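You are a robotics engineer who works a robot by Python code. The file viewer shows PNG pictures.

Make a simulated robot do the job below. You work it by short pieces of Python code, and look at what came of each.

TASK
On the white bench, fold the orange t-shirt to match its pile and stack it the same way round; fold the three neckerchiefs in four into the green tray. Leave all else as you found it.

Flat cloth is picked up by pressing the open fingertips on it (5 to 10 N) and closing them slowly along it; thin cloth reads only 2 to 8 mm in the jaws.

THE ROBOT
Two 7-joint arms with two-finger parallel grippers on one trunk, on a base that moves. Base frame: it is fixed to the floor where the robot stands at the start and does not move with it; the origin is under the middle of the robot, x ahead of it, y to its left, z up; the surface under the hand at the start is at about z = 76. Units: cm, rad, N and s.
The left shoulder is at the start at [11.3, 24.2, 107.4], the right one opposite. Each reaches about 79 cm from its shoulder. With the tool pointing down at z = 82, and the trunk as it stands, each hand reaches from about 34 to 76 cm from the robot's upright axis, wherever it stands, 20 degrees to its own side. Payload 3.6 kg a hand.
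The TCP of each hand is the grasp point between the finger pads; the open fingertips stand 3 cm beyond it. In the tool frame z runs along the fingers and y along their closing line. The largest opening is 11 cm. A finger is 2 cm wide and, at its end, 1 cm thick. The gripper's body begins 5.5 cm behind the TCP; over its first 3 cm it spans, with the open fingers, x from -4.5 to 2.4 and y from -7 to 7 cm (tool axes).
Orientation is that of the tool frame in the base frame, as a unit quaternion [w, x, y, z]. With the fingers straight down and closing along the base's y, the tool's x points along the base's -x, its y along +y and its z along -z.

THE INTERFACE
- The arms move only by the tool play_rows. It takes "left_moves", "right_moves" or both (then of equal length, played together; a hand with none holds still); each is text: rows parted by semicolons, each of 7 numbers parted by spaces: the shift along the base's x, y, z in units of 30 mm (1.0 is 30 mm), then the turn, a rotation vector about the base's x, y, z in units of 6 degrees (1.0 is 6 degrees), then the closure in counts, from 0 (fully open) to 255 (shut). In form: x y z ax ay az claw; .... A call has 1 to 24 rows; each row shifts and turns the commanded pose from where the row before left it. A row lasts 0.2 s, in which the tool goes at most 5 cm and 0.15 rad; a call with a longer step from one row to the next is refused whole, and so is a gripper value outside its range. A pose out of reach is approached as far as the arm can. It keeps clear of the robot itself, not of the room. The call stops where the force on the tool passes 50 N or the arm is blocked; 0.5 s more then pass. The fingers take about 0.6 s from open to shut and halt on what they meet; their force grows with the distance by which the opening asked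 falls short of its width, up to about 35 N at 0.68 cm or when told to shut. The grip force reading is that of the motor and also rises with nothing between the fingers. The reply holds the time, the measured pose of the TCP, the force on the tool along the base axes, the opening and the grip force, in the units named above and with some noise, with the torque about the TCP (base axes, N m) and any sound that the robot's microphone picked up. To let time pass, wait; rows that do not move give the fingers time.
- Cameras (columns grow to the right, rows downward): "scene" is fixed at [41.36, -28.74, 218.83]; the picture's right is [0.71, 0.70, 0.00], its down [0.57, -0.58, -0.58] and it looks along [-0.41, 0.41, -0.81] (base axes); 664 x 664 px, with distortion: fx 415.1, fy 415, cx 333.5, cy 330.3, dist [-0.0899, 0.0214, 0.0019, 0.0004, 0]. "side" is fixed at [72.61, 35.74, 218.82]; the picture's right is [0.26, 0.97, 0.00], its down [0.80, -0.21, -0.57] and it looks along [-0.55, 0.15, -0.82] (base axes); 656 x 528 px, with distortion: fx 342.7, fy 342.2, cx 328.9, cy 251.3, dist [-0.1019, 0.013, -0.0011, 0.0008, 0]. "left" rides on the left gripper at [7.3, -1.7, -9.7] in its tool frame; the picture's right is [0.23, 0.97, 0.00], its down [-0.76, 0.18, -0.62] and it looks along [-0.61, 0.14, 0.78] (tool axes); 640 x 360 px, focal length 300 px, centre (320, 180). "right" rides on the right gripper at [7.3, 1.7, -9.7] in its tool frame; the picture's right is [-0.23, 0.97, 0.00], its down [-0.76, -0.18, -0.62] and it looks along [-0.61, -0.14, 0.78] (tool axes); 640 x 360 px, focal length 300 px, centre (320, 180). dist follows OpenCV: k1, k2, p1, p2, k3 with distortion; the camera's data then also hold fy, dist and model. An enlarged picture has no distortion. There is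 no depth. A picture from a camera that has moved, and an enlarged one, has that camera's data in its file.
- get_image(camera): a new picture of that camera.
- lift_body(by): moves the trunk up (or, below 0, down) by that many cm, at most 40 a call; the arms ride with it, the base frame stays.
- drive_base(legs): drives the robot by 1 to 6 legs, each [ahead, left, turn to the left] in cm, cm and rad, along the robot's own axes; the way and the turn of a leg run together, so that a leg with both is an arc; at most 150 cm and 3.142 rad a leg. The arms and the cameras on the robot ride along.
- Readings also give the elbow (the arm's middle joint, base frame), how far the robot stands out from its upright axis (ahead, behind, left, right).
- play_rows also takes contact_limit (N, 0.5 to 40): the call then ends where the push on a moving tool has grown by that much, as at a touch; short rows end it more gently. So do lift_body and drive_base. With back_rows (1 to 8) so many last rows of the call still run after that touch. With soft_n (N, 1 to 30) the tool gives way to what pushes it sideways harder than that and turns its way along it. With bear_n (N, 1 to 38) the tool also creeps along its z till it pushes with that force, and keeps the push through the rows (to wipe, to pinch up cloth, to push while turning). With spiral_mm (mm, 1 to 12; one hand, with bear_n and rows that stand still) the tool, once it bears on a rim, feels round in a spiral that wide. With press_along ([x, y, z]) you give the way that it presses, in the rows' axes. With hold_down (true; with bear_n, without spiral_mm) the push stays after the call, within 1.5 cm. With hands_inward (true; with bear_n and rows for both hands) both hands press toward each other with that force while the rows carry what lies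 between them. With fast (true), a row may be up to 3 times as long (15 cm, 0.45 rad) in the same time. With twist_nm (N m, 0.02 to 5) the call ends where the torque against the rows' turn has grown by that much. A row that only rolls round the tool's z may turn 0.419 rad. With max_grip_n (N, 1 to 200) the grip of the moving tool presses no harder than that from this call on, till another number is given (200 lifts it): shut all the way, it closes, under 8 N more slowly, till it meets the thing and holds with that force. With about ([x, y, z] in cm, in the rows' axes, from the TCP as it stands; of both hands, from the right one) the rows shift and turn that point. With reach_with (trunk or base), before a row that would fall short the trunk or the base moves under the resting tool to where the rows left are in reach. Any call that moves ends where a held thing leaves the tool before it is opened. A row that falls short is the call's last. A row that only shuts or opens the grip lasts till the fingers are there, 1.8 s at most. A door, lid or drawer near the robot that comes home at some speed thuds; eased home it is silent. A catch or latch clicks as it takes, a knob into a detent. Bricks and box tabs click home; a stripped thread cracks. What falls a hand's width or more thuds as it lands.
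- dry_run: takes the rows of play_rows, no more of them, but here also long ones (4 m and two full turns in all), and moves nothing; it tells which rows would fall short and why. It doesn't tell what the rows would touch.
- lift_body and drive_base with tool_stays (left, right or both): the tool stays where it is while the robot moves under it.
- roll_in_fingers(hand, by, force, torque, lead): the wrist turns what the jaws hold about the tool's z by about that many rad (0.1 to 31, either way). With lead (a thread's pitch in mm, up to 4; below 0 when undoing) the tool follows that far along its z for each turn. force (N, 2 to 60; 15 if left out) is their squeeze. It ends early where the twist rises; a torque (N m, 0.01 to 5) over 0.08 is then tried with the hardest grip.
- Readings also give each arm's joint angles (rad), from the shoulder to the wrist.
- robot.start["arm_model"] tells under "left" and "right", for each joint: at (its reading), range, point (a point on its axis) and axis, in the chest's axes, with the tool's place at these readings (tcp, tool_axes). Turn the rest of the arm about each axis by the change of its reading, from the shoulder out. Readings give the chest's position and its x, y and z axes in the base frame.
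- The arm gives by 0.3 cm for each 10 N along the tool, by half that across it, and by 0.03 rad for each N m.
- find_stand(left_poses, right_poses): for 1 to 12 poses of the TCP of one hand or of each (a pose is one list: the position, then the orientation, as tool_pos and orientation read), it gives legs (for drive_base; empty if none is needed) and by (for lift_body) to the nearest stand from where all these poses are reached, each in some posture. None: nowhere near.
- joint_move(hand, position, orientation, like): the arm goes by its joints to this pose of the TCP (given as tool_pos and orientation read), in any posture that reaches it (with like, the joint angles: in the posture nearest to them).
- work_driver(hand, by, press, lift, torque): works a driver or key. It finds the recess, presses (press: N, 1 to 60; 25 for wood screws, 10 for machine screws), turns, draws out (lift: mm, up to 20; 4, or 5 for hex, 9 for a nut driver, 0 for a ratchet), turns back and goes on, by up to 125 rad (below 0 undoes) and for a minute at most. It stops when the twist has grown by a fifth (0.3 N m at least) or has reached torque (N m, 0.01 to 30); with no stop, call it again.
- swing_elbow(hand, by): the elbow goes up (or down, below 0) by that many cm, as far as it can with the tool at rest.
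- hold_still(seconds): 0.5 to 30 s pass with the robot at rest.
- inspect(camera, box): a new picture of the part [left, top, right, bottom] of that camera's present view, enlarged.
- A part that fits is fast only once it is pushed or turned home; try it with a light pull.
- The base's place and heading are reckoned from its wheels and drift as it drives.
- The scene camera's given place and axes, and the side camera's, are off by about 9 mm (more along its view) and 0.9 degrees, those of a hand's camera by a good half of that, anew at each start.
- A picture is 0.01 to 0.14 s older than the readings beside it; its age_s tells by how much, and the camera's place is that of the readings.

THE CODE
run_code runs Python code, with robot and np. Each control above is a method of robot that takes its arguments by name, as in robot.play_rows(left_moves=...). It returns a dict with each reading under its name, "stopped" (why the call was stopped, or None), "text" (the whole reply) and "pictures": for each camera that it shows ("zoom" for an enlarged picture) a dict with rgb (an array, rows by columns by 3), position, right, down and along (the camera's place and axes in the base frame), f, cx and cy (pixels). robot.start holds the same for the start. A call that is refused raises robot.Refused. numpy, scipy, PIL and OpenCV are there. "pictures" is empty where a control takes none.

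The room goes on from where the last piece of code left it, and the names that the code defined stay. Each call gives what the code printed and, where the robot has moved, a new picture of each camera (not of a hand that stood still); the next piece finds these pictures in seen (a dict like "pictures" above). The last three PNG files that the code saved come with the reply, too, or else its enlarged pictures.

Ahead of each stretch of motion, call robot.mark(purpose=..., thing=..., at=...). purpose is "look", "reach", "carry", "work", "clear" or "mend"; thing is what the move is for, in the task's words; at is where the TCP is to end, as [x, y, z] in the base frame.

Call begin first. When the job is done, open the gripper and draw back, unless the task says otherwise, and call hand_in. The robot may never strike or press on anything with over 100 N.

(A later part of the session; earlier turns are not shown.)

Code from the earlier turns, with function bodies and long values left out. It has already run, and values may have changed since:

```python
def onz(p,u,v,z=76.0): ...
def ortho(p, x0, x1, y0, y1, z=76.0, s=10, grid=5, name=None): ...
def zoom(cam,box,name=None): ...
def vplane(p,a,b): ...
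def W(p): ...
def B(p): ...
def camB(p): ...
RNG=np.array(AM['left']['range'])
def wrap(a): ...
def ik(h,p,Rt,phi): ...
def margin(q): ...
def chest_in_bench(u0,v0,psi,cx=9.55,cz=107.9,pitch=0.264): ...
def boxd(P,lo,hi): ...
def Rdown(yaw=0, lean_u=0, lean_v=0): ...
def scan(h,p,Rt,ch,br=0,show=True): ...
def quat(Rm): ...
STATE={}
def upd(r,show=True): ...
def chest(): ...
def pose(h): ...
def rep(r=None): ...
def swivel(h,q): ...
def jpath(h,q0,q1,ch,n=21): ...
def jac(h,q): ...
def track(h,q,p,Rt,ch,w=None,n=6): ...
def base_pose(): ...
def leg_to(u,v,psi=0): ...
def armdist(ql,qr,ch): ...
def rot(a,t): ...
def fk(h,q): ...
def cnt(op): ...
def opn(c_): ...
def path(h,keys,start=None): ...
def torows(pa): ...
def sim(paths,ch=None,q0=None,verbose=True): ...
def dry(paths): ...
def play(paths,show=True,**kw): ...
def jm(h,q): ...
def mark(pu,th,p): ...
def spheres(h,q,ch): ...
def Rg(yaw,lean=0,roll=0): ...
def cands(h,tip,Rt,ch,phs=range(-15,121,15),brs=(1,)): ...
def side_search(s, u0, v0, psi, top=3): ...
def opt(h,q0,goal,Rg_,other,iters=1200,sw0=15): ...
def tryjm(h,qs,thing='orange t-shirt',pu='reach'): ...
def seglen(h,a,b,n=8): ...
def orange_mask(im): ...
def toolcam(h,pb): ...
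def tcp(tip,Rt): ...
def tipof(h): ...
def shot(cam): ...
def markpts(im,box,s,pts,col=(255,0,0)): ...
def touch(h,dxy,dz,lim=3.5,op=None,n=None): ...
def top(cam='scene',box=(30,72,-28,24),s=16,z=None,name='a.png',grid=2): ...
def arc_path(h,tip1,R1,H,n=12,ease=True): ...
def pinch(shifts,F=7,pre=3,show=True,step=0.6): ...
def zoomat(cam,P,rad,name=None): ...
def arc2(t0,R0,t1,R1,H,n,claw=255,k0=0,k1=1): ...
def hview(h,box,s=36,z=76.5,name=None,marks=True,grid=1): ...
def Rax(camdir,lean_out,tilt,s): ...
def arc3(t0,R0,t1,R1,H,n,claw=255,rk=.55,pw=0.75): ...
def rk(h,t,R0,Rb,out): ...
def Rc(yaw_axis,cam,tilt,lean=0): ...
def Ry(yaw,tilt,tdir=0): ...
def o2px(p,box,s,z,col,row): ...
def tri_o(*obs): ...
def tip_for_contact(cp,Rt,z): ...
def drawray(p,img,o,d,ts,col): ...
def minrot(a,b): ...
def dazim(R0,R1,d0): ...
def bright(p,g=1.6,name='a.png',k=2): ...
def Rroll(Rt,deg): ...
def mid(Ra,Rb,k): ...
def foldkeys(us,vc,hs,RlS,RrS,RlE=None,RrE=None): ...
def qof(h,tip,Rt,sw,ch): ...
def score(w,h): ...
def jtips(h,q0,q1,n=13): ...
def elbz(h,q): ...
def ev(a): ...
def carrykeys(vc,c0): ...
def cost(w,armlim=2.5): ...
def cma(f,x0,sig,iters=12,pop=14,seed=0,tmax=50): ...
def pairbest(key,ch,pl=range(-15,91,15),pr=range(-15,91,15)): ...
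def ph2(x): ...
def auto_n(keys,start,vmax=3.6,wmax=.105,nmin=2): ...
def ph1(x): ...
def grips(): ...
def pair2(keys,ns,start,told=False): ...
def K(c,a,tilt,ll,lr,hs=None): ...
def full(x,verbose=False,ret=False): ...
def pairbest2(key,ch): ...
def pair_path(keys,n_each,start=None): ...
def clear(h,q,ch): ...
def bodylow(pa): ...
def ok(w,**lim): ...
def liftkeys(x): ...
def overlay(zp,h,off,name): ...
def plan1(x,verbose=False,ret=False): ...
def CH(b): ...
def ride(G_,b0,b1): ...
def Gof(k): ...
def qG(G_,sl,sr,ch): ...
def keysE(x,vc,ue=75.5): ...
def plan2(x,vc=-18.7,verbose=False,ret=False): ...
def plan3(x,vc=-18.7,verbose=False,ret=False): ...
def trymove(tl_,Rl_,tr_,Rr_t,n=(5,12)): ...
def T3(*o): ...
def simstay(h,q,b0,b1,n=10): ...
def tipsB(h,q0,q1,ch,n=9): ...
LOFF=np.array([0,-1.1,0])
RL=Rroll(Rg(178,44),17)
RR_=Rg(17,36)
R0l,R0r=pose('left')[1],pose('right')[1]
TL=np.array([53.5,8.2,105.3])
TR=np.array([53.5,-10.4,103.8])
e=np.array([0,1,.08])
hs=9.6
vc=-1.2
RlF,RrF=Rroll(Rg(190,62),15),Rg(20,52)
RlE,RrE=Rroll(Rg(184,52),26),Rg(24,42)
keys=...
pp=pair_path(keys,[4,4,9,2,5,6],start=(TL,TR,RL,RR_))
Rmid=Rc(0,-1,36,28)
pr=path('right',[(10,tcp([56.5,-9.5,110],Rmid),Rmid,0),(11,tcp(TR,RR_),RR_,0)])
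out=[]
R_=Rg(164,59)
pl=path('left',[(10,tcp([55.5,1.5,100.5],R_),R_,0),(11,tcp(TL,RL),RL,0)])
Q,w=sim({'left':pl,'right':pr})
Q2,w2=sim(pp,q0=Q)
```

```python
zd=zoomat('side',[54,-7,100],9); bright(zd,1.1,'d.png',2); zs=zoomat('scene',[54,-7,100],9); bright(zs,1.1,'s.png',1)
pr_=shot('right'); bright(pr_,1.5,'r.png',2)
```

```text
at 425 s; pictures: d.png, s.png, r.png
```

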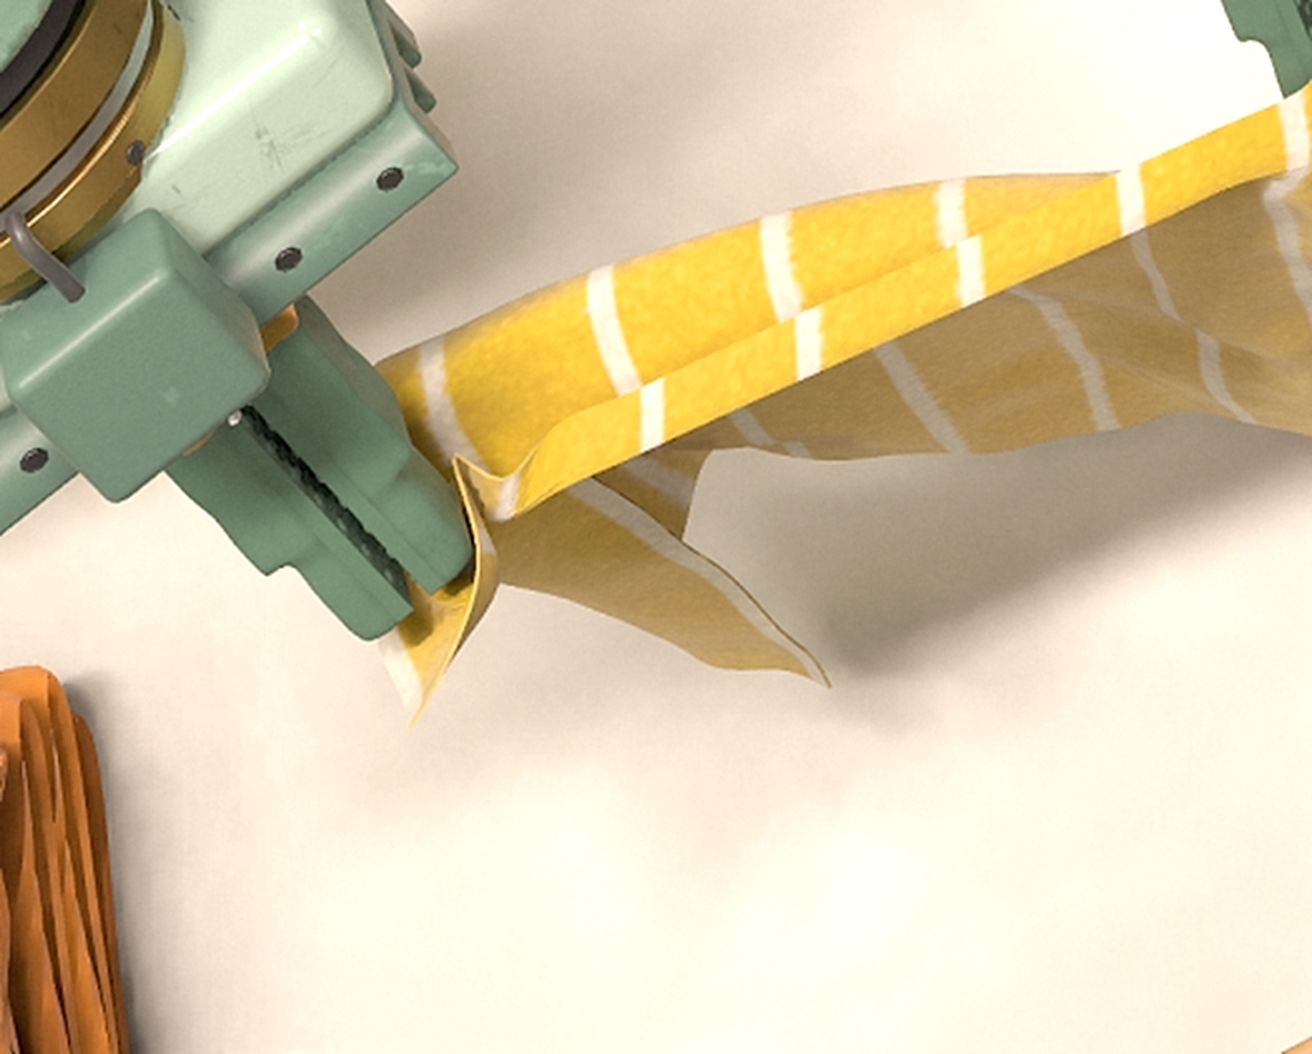

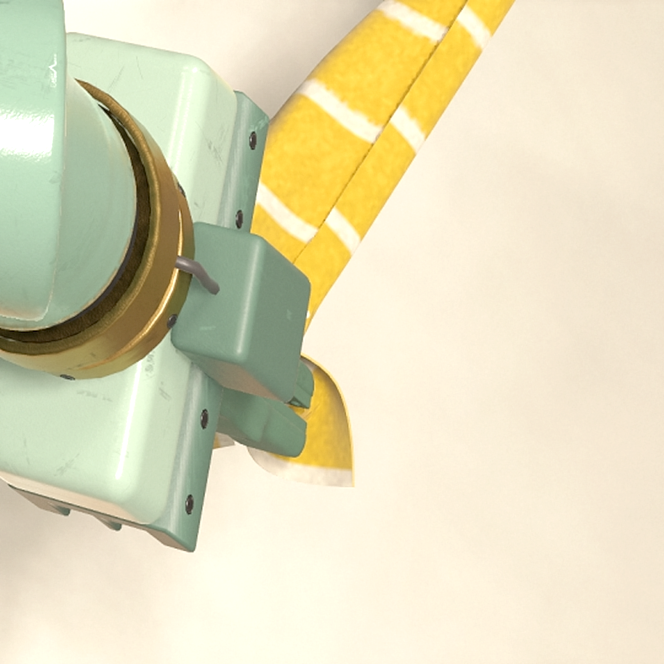

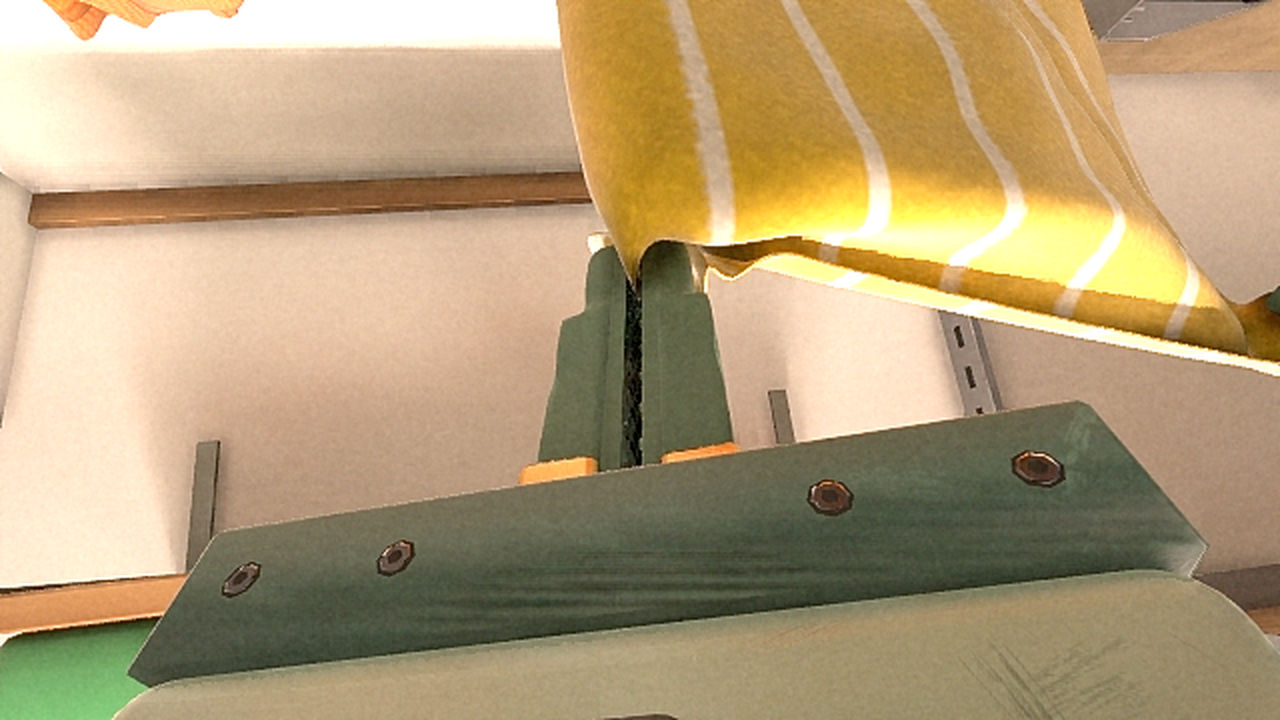

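```python
RR2=Rroll(Rg(10,44),40); print(RR2[:,0],RR2[:,2])
pl=path('left',[(7,tcp([52.5,7.9,105.2],RL),RL,0)]); pr=path('right',[(7,tcp([52.5,-10.1,103.7],RR2),RR2,0)])
Q,w=sim({'left':pl,'right':pr}); print(w['arms'],RNG)
if ok(w):
    mark('work','yellow neckerchief',pr[-1][0]); r=play({'left':pl,'right':pr})
    zd=zoomat('side',[53,-3,97],13); bright(zd,1.1,'d.png',2); zs=zoomat('scene',[53,-3,97],14,'s.png')
```

```text
[-0.65  0.54 -0.53] [ 0.68  0.12 -0.72]
sim 7 rows {'r.camarm': (4.76, 1)}
    left [ 0.66  0.41 -0.63  2.37  1.22 -2.5  -1.67] sw 33
    right [ 0.95  0.29 -1.07  2.17  1.14 -2.32  2.61] sw 44
(6.31, 4) [[-1.15  2.97]
 [-0.4   2.57]
 [-2.57  2.57]
 [ 0.03  2.51]
 [-2.86  2.86]
 [-2.86  2.86]
 [-3.    3.  ]]
   left joints allow a turn about the tool's z of : [1.571, -1.92]
   right joints allow a turn about the tool's z of : [1.047, -6.283]
l tcp [ 50.49   8.01 107.39] z [ 0.7  -0.02 -0.72] y [-0.24 -0.95 -0.21] open 0.16 grip 35.7 F [ 0.76 -0.32 -0.4 ] 
    q [ 0.66  0.4  -0.62  2.37  1.22 -2.52 -1.68] elb [ 28.  28. 101.] post 6.6
r tcp [ 50.43 -10.49 105.84] z [ 0.69  0.12 -0.72] y [0.32 0.83 0.45] open 0.2 grip 35.0 F [ 0.21  0.07 -0.3 ] 
    q [ 0.92  0.28 -1.04  2.18  1.13 -2.34  2.59] elb [ 34. -38. 105.] camarm 6.4
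at 428 s; pictures: scene, right, left, side, d.png, s.png
```

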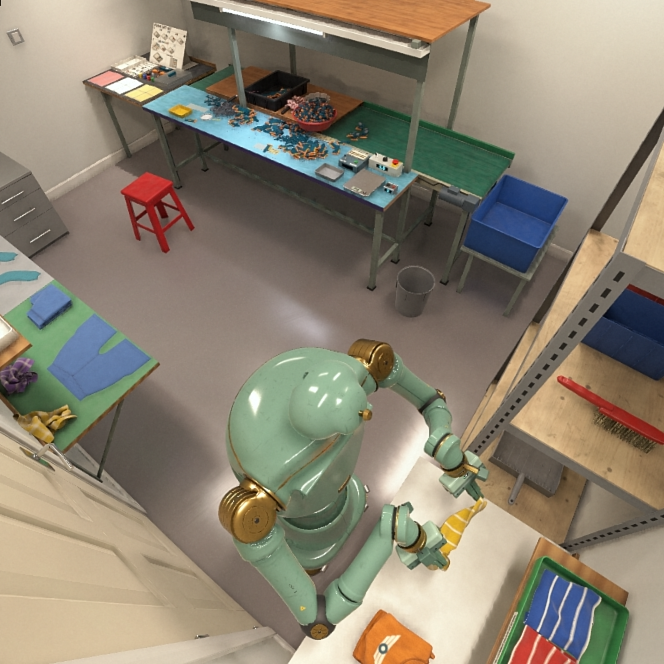

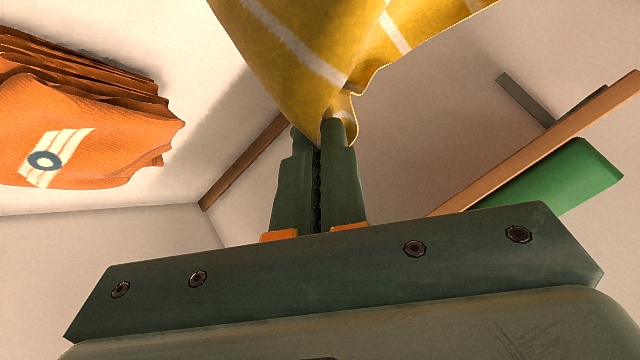

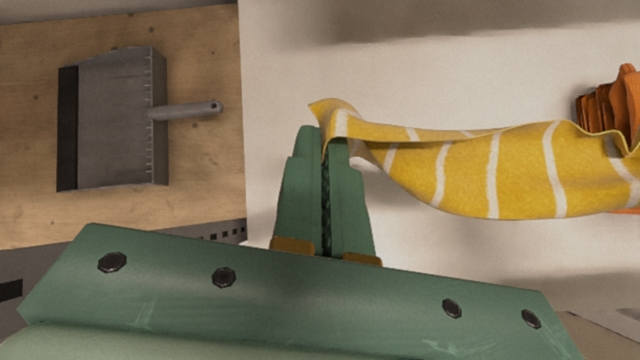

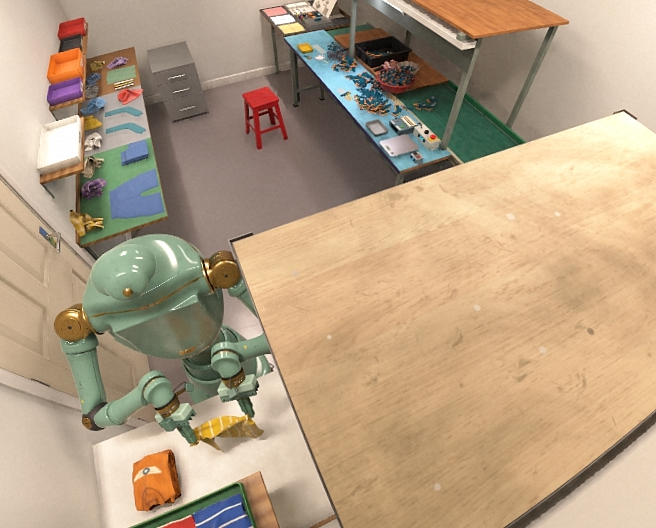

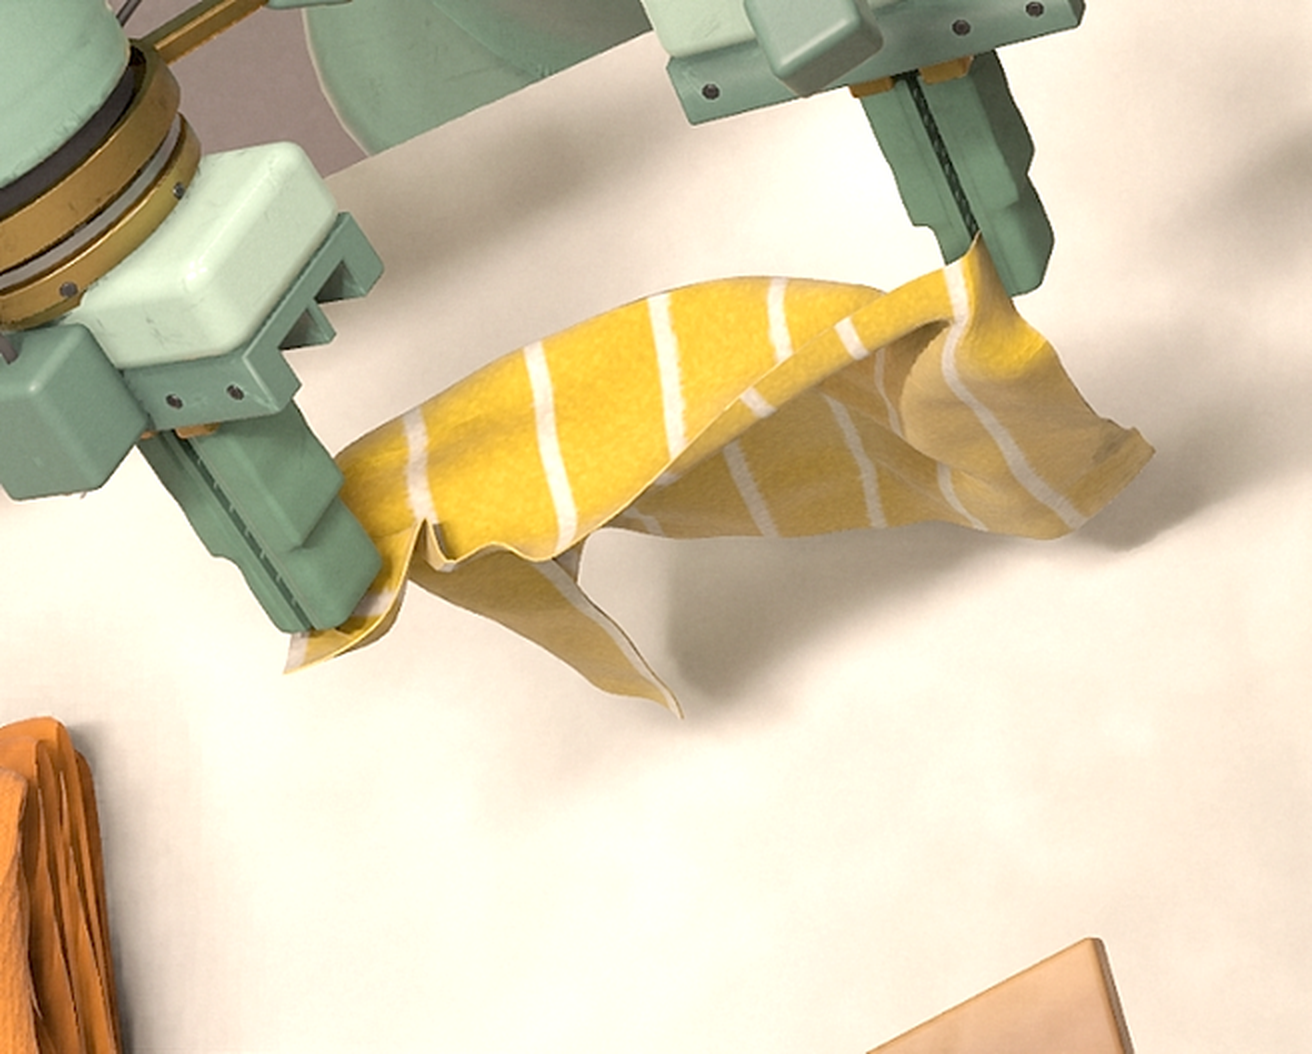

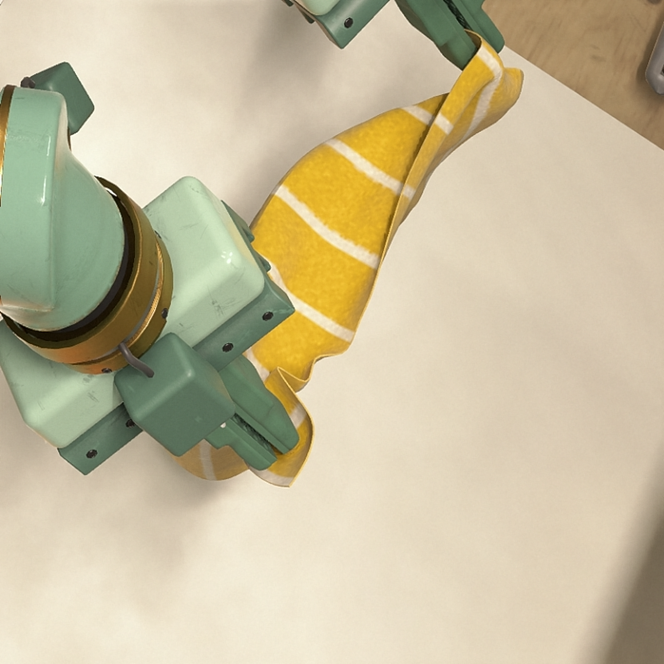

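```python
ch=chest(); ql=np.array(STATE['left_joint angles']); print(onz(zd,683/2,717/2,80),onz(zd,1155/2,452/2,80),onz(zd,585/2,530/2,80))
res=[]
for yaw in(0,15,30):
    for tilt in(20,35,50):
        for lean in(0,15,30,45):
            Rt=Rc(yaw,1,tilt,lean)
            for sw in(0,15,30,45,60):
                q=qof('right',np.array([53.5,-11,103.7]),Rt,sw,ch)
                if q is None or margin(q)<.1: continue
                d=clear('right',q,ch); k=min(d,key=d.get); res.append((yaw,tilt,lean,sw,q,k,round(d[k],1),round(armdist(ql,q,ch),1)))
for r_ in res:
    if r_[-2]>2.7 and r_[-1]>1.5 and r_[0]<=15: print(r_)
print(Rc(0,1,35,0)[:,1],Rc(15,1,35,0)[:,1],Rc(15,1,35,0)[:,0])
```

```text
[55.27 -7.65 80.  ] [54.29  8.38 80.  ] [48.82 -9.31 80.  ]
(0, 20, 0, 45, array([ 1.13,  0.19, -0.97,  1.85,  1.9 , -2.72, -2.37]), 'camarm', np.float64(7.5), np.float64(5.8))
(0, 20, 0, 60, array([ 1.31,  0.29, -1.18,  1.85,  1.83, -2.36, -2.5 ]), 'camarm', np.float64(8.2), np.float64(5.8))
(0, 20, 15, 30, array([ 0.9 ,  0.19, -0.68,  1.95,  1.69, -2.52, -2.75]), 'camarm', np.float64(7.7), np.float64(9.2))
(0, 20, 15, 45, array([ 1.05,  0.34, -0.88,  1.95,  1.67, -2.23, -2.79]), 'camarm', np.float64(8.3), np.float64(9.2))
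(0, 20, 15, 60, array([ 1.24,  0.45, -1.11,  1.95,  1.66, -1.95, -2.82]), 'wall', np.float64(7.4), np.float64(9.2))
(0, 20, 45, 0, array([ 0.57, -0.04, -0.13,  1.96,  1.66, -2.35,  2.9 ]), 'torso', np.float64(2.9), np.float64(16.3))
(0, 20, 45, 15, array([ 0.61,  0.16, -0.29,  1.96,  1.65, -2.07,  2.87]), 'torso', np.float64(6.7), np.float64(16.3))
(0, 20, 45, 30, array([ 0.69,  0.36, -0.47,  1.96,  1.65, -1.79,  2.85]), 'camarm', np.float64(8.7), np.float64(16.3))
(0, 20, 45, 45, array([ 0.82,  0.53, -0.68,  1.96,  1.65, -1.52,  2.83]), 'wall', np.float64(4.3), np.float64(16.3))
(0, 35, 0, 45, array([ 1.04,  0.23, -1.04,  2.04,  1.51, -2.6 , -2.46]), 'camarm', np.float64(7.7), np.float64(3.6))
(0, 35, 0, 60, array([ 1.25,  0.32, -1.25,  2.04,  1.52, -2.36, -2.43]), 'camarm', np.float64(8.2), np.float64(3.6))
(0, 35, 15, 45, array([ 0.96,  0.38, -0.93,  2.13,  1.3 , -2.1 , -2.87]), 'camarm', np.float64(8.6), np.float64(7.4))
(0, 35, 15, 60, array([ 1.17,  0.49, -1.16,  2.13,  1.31, -1.9 , -2.79]), 'wall', np.float64(6.3), np.float64(7.4))
(0, 35, 30, 15, array([ 0.57,  0.14, -0.43,  2.15,  1.25, -2.09,  2.88]), 'torso', np.float64(5.6), np.float64(11.4))
(0, 35, 45, 15, array([ 0.49,  0.19, -0.3 ,  2.09,  1.41, -1.82,  2.58]), 'torso', np.float64(6.3), np.float64(15.2))
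(0, 35, 45, 30, array([ 0.58,  0.39, -0.47,  2.09,  1.4 , -1.58,  2.62]), 'wall', np.float64(8.1), np.float64(15.2))
(0, 35, 45, 45, array([ 0.71,  0.57, -0.68,  2.09,  1.38, -1.34,  2.67]), 'wall', np.float64(3.3), np.float64(15.2))
(0, 50, 0, 30, array([ 0.76,  0.16, -0.97,  2.15,  0.85, -2.43, -2.83]), 'torso', np.float64(6.6), np.float64(2.3))
(0, 50, 0, 45, array([ 0.96,  0.27, -1.15,  2.15,  1.03, -2.43, -2.59]), 'camarm', np.float64(8.0), np.float64(2.3))
(0, 50, 0, 60, array([ 1.18,  0.34, -1.36,  2.15,  1.16, -2.34, -2.4 ]), 'camarm', np.float64(8.2), np.float64(2.3))
(0, 50, 15, 15, array([ 0.5 ,  0.12, -0.66,  2.25,  0.69, -2.02,  2.88]), 'torso', np.float64(4.5), np.float64(6.5))
(0, 50, 15, 60, array([ 1.09,  0.52, -1.26,  2.25,  0.91, -1.83, -2.78]), 'wall', np.float64(5.4), np.float64(6.5))
(0, 50, 30, 15, array([ 0.42,  0.19, -0.48,  2.26,  0.89, -1.72,  2.58]), 'torso', np.float64(5.6), np.float64(10.7))
(0, 50, 30, 30, array([ 0.54,  0.38, -0.64,  2.26,  0.89, -1.6 ,  2.76]), 'wall', np.float64(8.7), np.float64(10.7))
(0, 50, 45, 15, array([ 0.36,  0.21, -0.31,  2.17,  1.19, -1.52,  2.26]), 'torso', np.float64(6.1), np.float64(14.7))
(0, 50, 45, 30, array([ 0.45,  0.42, -0.48,  2.17,  1.15, -1.32,  2.37]), 'wall', np.float64(7.3), np.float64(14.7))
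(15, 20, 0, 45, array([ 1.11,  0.24, -0.94,  1.88,  1.81, -2.54, -2.78]), 'camarm', np.float64(7.6), np.float64(5.7))
(15, 20, 0, 60, array([ 1.29,  0.34, -1.16,  1.88,  1.77, -2.22, -2.86]), 'camarm', np.float64(8.3), np.float64(5.7))
(15, 20, 30, 30, array([ 0.84,  0.29, -0.54,  1.87,  1.78, -2.13,  2.9 ]), 'camarm', np.float64(7.8), np.float64(13.7))
(15, 20, 30, 45, array([ 0.97,  0.45, -0.75,  1.87,  1.78, -1.84,  2.84]), 'wall', np.float64(6.8), np.float64(13.7))
(15, 20, 30, 60, array([ 1.15,  0.58, -1.01,  1.87,  1.8 , -1.57,  2.78]), 'wall', np.float64(3.6), np.float64(13.7))
(15, 20, 45, 0, array([ 0.67, -0.04, -0.09,  1.78,  1.96, -2.54,  2.83]), 'torso', np.float64(3.9), np.float64(17.4))
(15, 20, 45, 15, array([ 0.7 ,  0.15, -0.27,  1.78,  1.91, -2.21,  2.71]), 'torso', np.float64(7.1), np.float64(17.4))
(15, 20, 45, 30, array([ 0.78,  0.33, -0.46,  1.78,  1.91, -1.91,  2.62]), 'camarm', np.float64(7.9), np.float64(17.4))
(15, 20, 45, 45, array([ 0.89,  0.5 , -0.68,  1.78,  1.93, -1.64,  2.53]), 'wall', np.float64(5.3), np.float64(17.4))
(15, 35, 0, 60, array([ 1.21,  0.42, -1.2 ,  2.09,  1.41, -2.09, -2.86]), 'wall', np.float64(8.5), np.float64(5.0))
(15, 35, 15, 15, array([ 0.65,  0.09, -0.49,  2.11,  1.33, -2.34,  2.88]), 'torso', np.float64(5.3), np.float64(9.2))
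(15, 35, 30, 15, array([ 0.6 ,  0.15, -0.35,  2.05,  1.49, -2.1 ,  2.62]), 'torso', np.float64(6.2), np.float64(13.3))
(15, 35, 30, 30, array([ 0.7 ,  0.35, -0.52,  2.05,  1.49, -1.85,  2.65]), 'camarm', np.float64(8.1), np.float64(13.3))
(15, 35, 30, 45, array([ 0.83,  0.52, -0.73,  2.05,  1.49, -1.6 ,  2.67]), 'wall', np.float64(4.8), np.float64(13.3))
(15, 35, 45, 0, array([ 0.54, -0.02, -0.08,  1.92,  1.72, -2.24,  2.43]), 'torso', np.float64(3.1), np.float64(17.1))
(15, 35, 45, 15, array([ 0.58,  0.18, -0.25,  1.92,  1.71, -1.95,  2.38]), 'torso', np.float64(6.8), np.float64(17.1))
(15, 35, 45, 30, array([ 0.65,  0.37, -0.43,  1.92,  1.71, -1.68,  2.35]), 'camarm', np.float64(7.9), np.float64(17.1))
(15, 35, 45, 45, array([ 0.77,  0.55, -0.64,  1.92,  1.73, -1.41,  2.31]), 'wall', np.float64(3.7), np.float64(17.1))
(15, 50, 0, 15, array([ 0.53,  0.1 , -0.7 ,  2.23,  0.7 , -2.13,  2.79]), 'torso', np.float64(4.2), np.float64(5.2))
(15, 50, 0, 60, array([ 1.12,  0.48, -1.28,  2.23,  0.98, -1.96, -2.87]), 'wall', np.float64(6.7), np.float64(5.2))
(15, 50, 15, 15, array([ 0.48,  0.16, -0.51,  2.24,  0.92, -1.89,  2.54]), 'torso', np.float64(5.3), np.float64(9.4))
(15, 50, 15, 30, array([ 0.61,  0.35, -0.68,  2.24,  0.95, -1.77,  2.71]), 'camarm', np.float64(8.5), np.float64(9.4))
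(15, 50, 15, 45, array([ 0.78,  0.51, -0.88,  2.24,  0.96, -1.64,  2.88]), 'wall', np.float64(5.3), np.float64(9.4))
(15, 50, 30, 15, array([ 0.44,  0.19, -0.34,  2.17,  1.22, -1.73,  2.28]), 'torso', np.float64(6.0), np.float64(13.5))
(15, 50, 30, 30, array([ 0.54,  0.39, -0.51,  2.17,  1.21, -1.52,  2.38]), 'wall', np.float64(8.0), np.float64(13.5))
(15, 50, 30, 45, array([ 0.68,  0.58, -0.71,  2.17,  1.17, -1.31,  2.48]), 'wall', np.float64(3.2), np.float64(13.5))
(15, 50, 45, 15, array([ 0.44,  0.2 , -0.23,  2.01,  1.56, -1.67,  2.03]), 'torso', np.float64(6.4), np.float64(17.2))
(15, 50, 45, 30, array([ 0.51,  0.4 , -0.4 ,  2.01,  1.55, -1.41,  2.04]), 'wall', np.float64(7.5), np.float64(17.2))
[0.82 0.   0.57] [0.79 0.21 0.57] [-0.26  0.97 -0.  ]
at 428 s; pictures: none, as the robot has not moved
```

```python
pl_=shot('left'); Lp=dict(pl_); Lp['position']=pl_['position']-LOFF
print('left hem corner',T3((Lp,616,208),(zd,1155,452)))
for z in(80,82,84): print(z,onz(zd,683/2,717/2,z).round(1))
RR3=Rg(-8,38); RL3=Rroll(Rg(174,42),17)
pl=path('left',[(8,tcp([50.8,3.0,103.6],RL3),RL3,0)]); pr=path('right',[(8,tcp([50.8,-15.2,100.3],RR3),RR3,0)])
Q,w=sim({'left':pl,'right':pr}); print(w['arms'],ok(w))
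```

```text
left hem corner (array([57.22, 10.19, 97.29]), [0.18, 0.18])
80 [55.3 -7.6 80. ]
82 [55.6 -7.2 82. ]
84 [55.9 -6.7 84. ]
sim 8 rows {'r.camarm': (4.77, 8), 'arms': (4.5, 8)}
    left [ 0.65  0.3  -0.73  2.34  1.2  -2.57 -1.64] sw 29
    right [ 0.97  0.35 -1.15  2.17  1.44 -2.65  2.48] sw 48
(4.5, 8) True
at 428 s; pictures: none, as the robot has not moved
```

```python
mark('work','yellow neckerchief',pr[-1][0]); r=play({'left':pl,'right':pr})
zd=zoomat('side',[52,-7,88],15); bright(zd,1.1,'d.png',2); zs=zoomat('scene',[52,-7,90],15,'s.png')
```

```text
left joints allow a turn about the tool's z of : [1.571, -1.571]
   right joints allow a turn about the tool's z of : [1.396, -5.585]
l tcp [ 48.79   3.13 105.79] z [ 0.67 -0.07 -0.74] y [-0.31 -0.93 -0.19] open 0.16 grip 35.1 F [ 0.81 -0.64 -0.4 ] 
    q [ 0.65  0.3  -0.73  2.35  1.18 -2.55 -1.65] elb [ 28.  24. 100.] camarm 7.2
r tcp [ 49.02 -15.   102.69] z [ 0.61 -0.09 -0.79] y [ 0.14  0.99 -0.  ] open 0.2 grip 34.6 F [ 0.53  0.12 -0.3 ] 
    q [ 1.    0.37 -1.18  2.18  1.44 -2.61  2.48] elb [ 35. -40. 107.] camarm 4.9
at 431 s; pictures: scene, right, left, side, d.png, s.png
```

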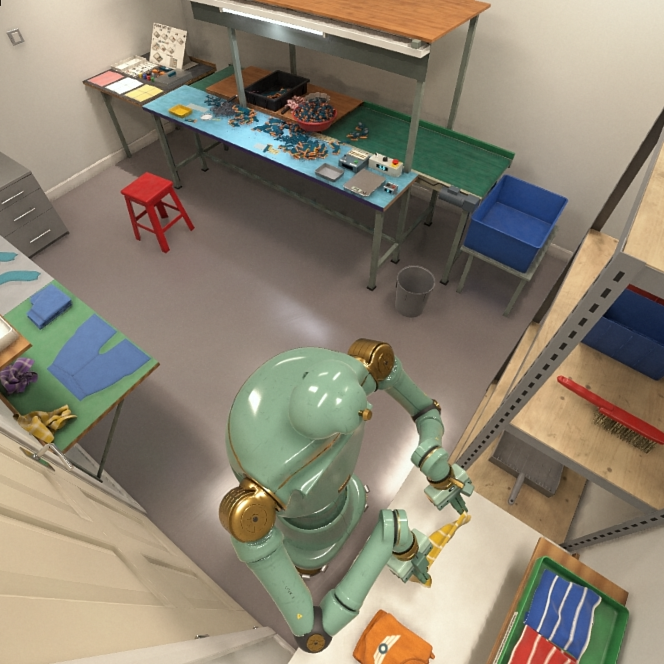

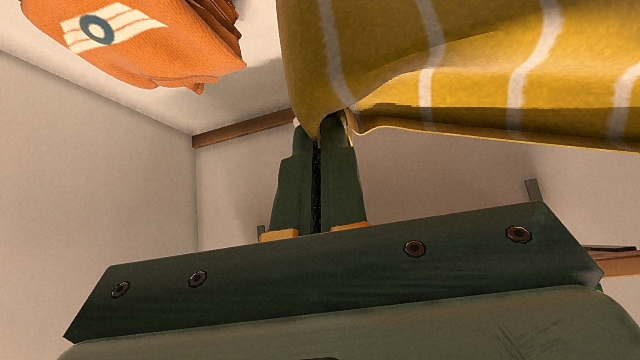

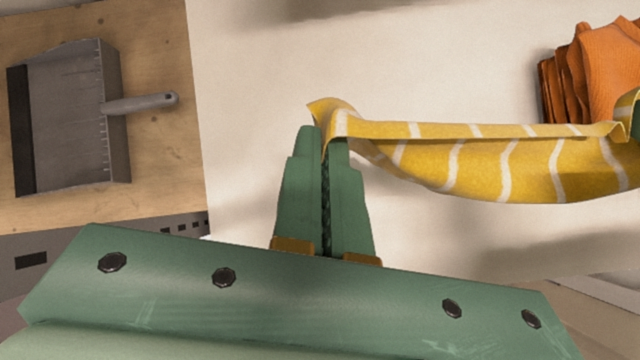

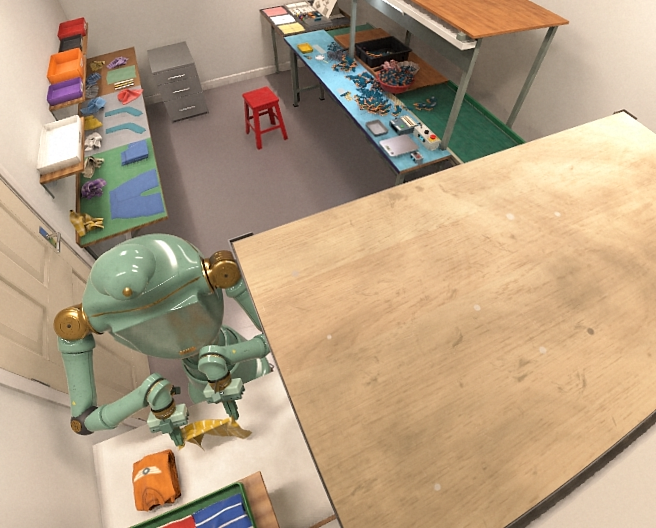

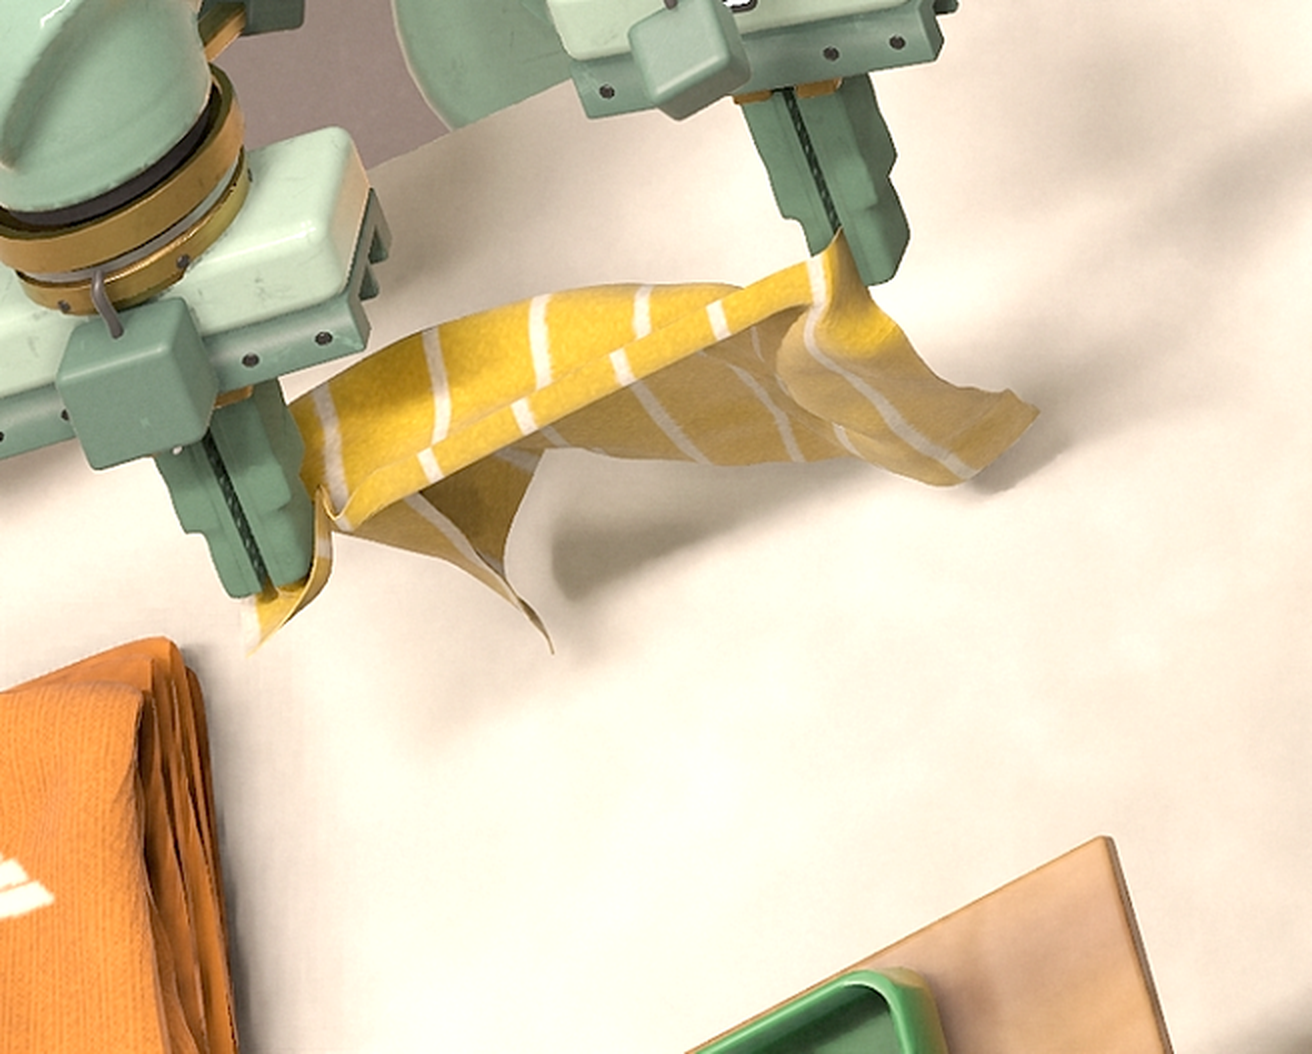

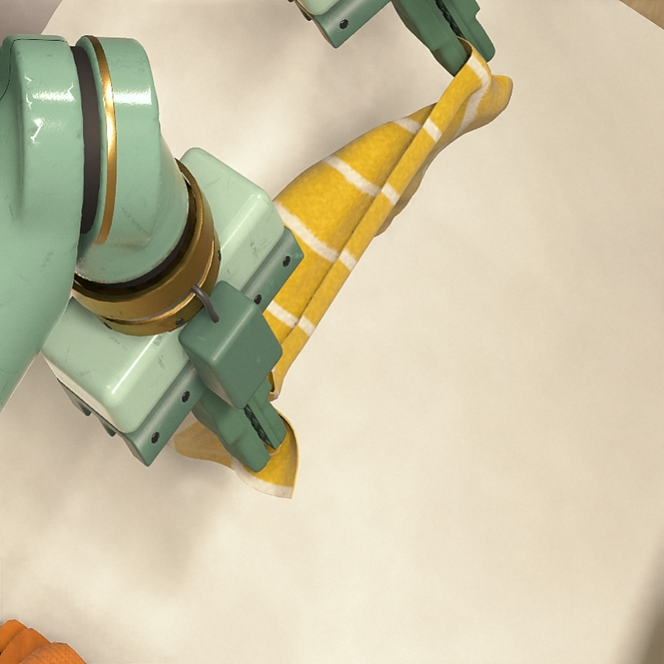

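```python
RL4=Rroll(Rg(178,46),17); RR4=Rg(-4,41)
pl=path('left',[(3,tcp([51.0,3.4,102.2],RL3),RL3,0),(7,tcp([54.5,9.0,99.0],RL4),RL4,0)]); pr=path('right',[(3,tcp([51.0,-14.4,97.2],RR3),RR3,0),(7,tcp([54.5,-8.9,94.2],RR4),RR4,0)])
Q,w=sim({'left':pl,'right':pr}); print(w['arms'])
if ok(w):
    mark('work','yellow neckerchief',pr[-1][0]); r=play({'left':pl,'right':pr})
    zd=zoomat('side',[53,-3,85],15); bright(zd,1.1,'d.png',2); zs=zoomat('scene',[53,-3,85],15,'s.png')
```

```text
sim 10 rows {'arms': (4.26, 10)}
    left [ 0.6   0.58 -0.76  2.26  0.84 -1.98 -1.89] sw 43
    right [ 1.    0.24 -1.34  1.87  0.97 -2.14  2.16] sw 52
(4.26, 10)
   left joints allow a turn about the tool's z of : [2.094, -2.094]
   right joints allow a turn about the tool's z of : [1.571, -5.76]
l tcp [ 52.38   9.14 101.09] z [ 0.71 -0.03 -0.7 ] y [-0.25 -0.95 -0.21] open 0.16 grip 34.5 F [ 0.58 -2.73 -1.2 ] 
    q [ 0.61  0.59 -0.77  2.26  0.86 -1.98 -1.89] elb [ 26.  33. 102.] post 6.1
r tcp [52.55 -8.62 96.48] z [ 0.65 -0.04 -0.76] y [0.07 1.   0.  ] open 0.2 grip 35.0 F [0.48 2.35 1.4 ] 
    q [ 0.99  0.23 -1.33  1.87  0.97 -2.14  2.15] elb [ 35. -36. 106.] camarm 5.7
at 434 s; pictures: scene, right, left, side, d.png, s.png
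```

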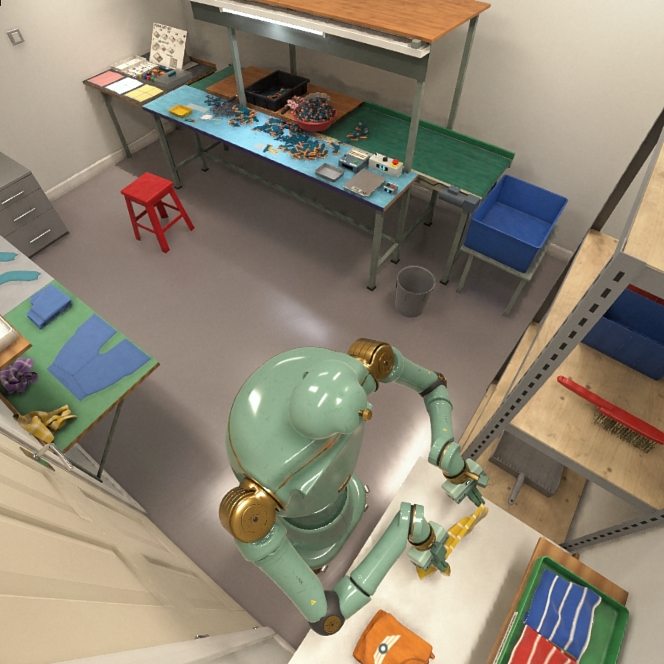

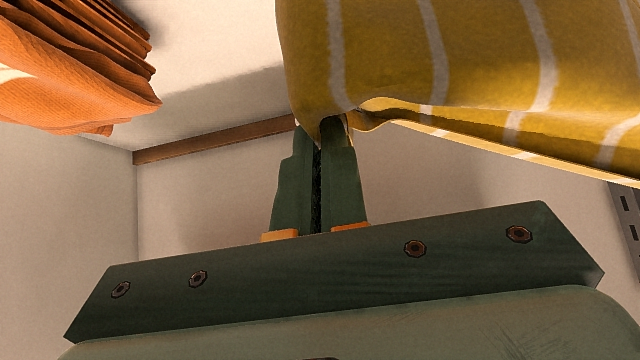

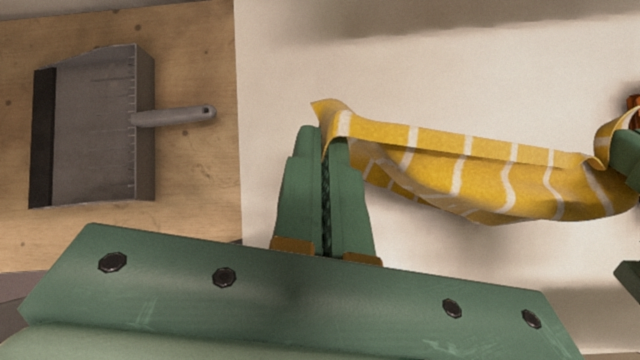

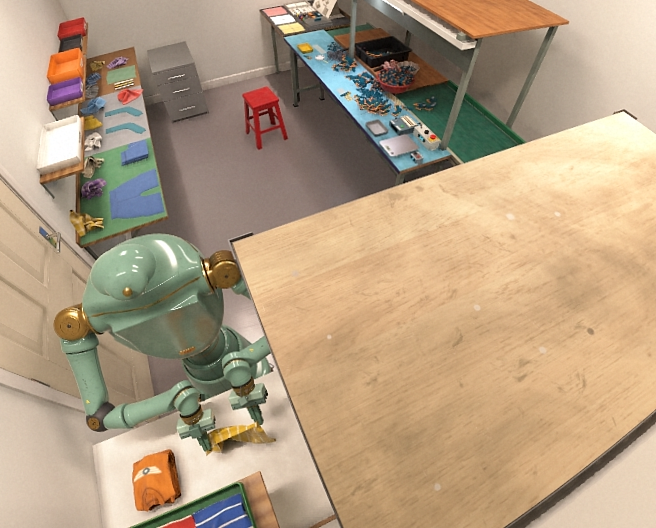

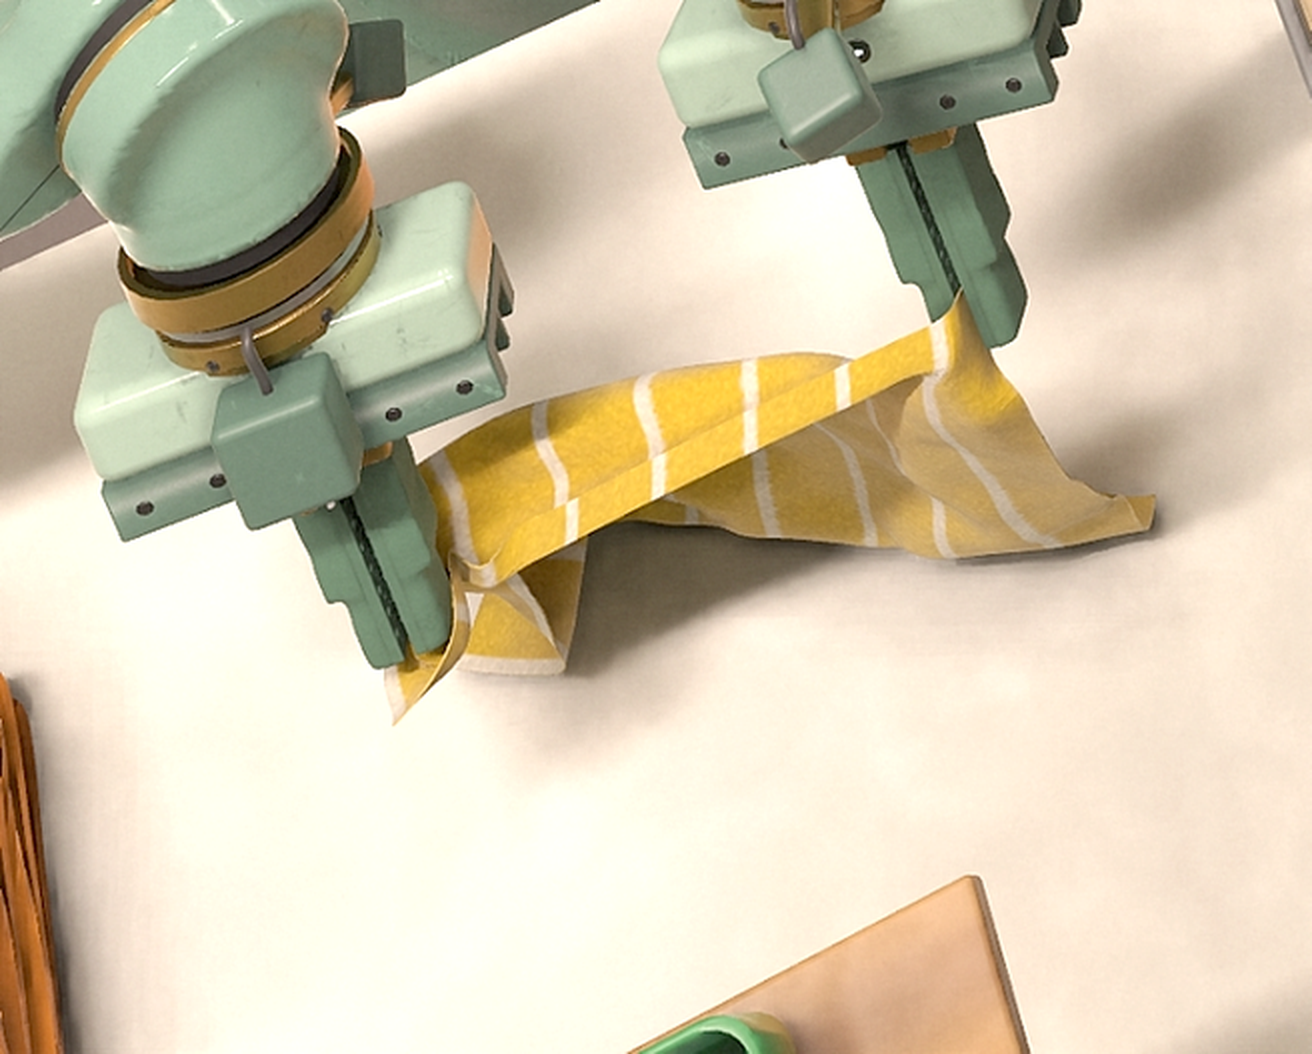

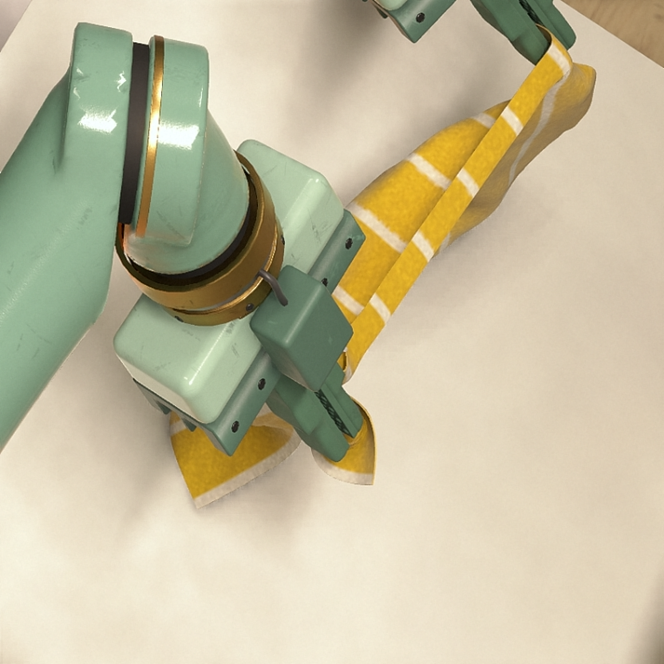

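```python
RlF,RrF=Rroll(Rg(188,62),15),Rg(12,52)
pl=path('left',[(3,tcp([57.5,8.8,96.8],mid(RL4,RlF,.3)),mid(RL4,RlF,.3),0),(6,tcp([65.0,8.6,89.8],RlF),RlF,0)]); pr=path('right',[(3,tcp([57.8,-8.7,92.5],mid(RR4,RrF,.3)),mid(RR4,RrF,.3),0),(6,tcp([65.0,-9.2,86.2],RrF),RrF,0)])
Q,w=sim({'left':pl,'right':pr}); print(w['arms'])
if ok(w):
    mark('work','yellow neckerchief',pr[-1][0]); r=play({'left':pl,'right':pr})
    zd=zoomat('side',[58,0,80],18); zs=zoomat('scene',[58,0,80],18)
    a=ortho(zd,44,70,-18,18,z=76.5,s=24,grid=2,name='d.png'); b=ortho(zs,44,70,-18,18,z=76.5,s=24,grid=2,name='s.png')
```

```text
sim 9 rows {'l.post': (4.61, 9), 'arms': (3.63, 5)}
    left [ 0.63  0.44 -0.99  1.68  0.07 -1.38 -1.75] sw 45
    right [ 1.08  0.3  -1.58  1.45  0.42 -1.15  1.72] sw 71
(3.63, 5)
   left joints allow a turn about the tool's z of : [2.443, -2.269]
   right joints allow a turn about the tool's z of : [2.443, -5.585]
l tcp [62.31  8.08 91.15] z [ 0.88  0.12 -0.46] y [ 0.01 -0.97 -0.23] open 0.16 grip 34.9 F [ 0.51 -2.51 -1.  ] 
    q [ 0.64  0.44 -1.    1.68  0.06 -1.38 -1.74] elb [ 27.  28. 101.] post 4.7
r tcp [62.66 -9.8  88.14] z [ 0.77  0.17 -0.61] y [-0.21  0.98  0.  ] open 0.2 grip 34.9 F [0.31 2.58 0.9 ] 
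    q [ 1.07  0.3  -1.57  1.46  0.41 -1.15  1.71] elb [ 36. -38. 108.] camarm 7.8
at 437 s; pictures: scene, right, left, side, d.png, s.png
```

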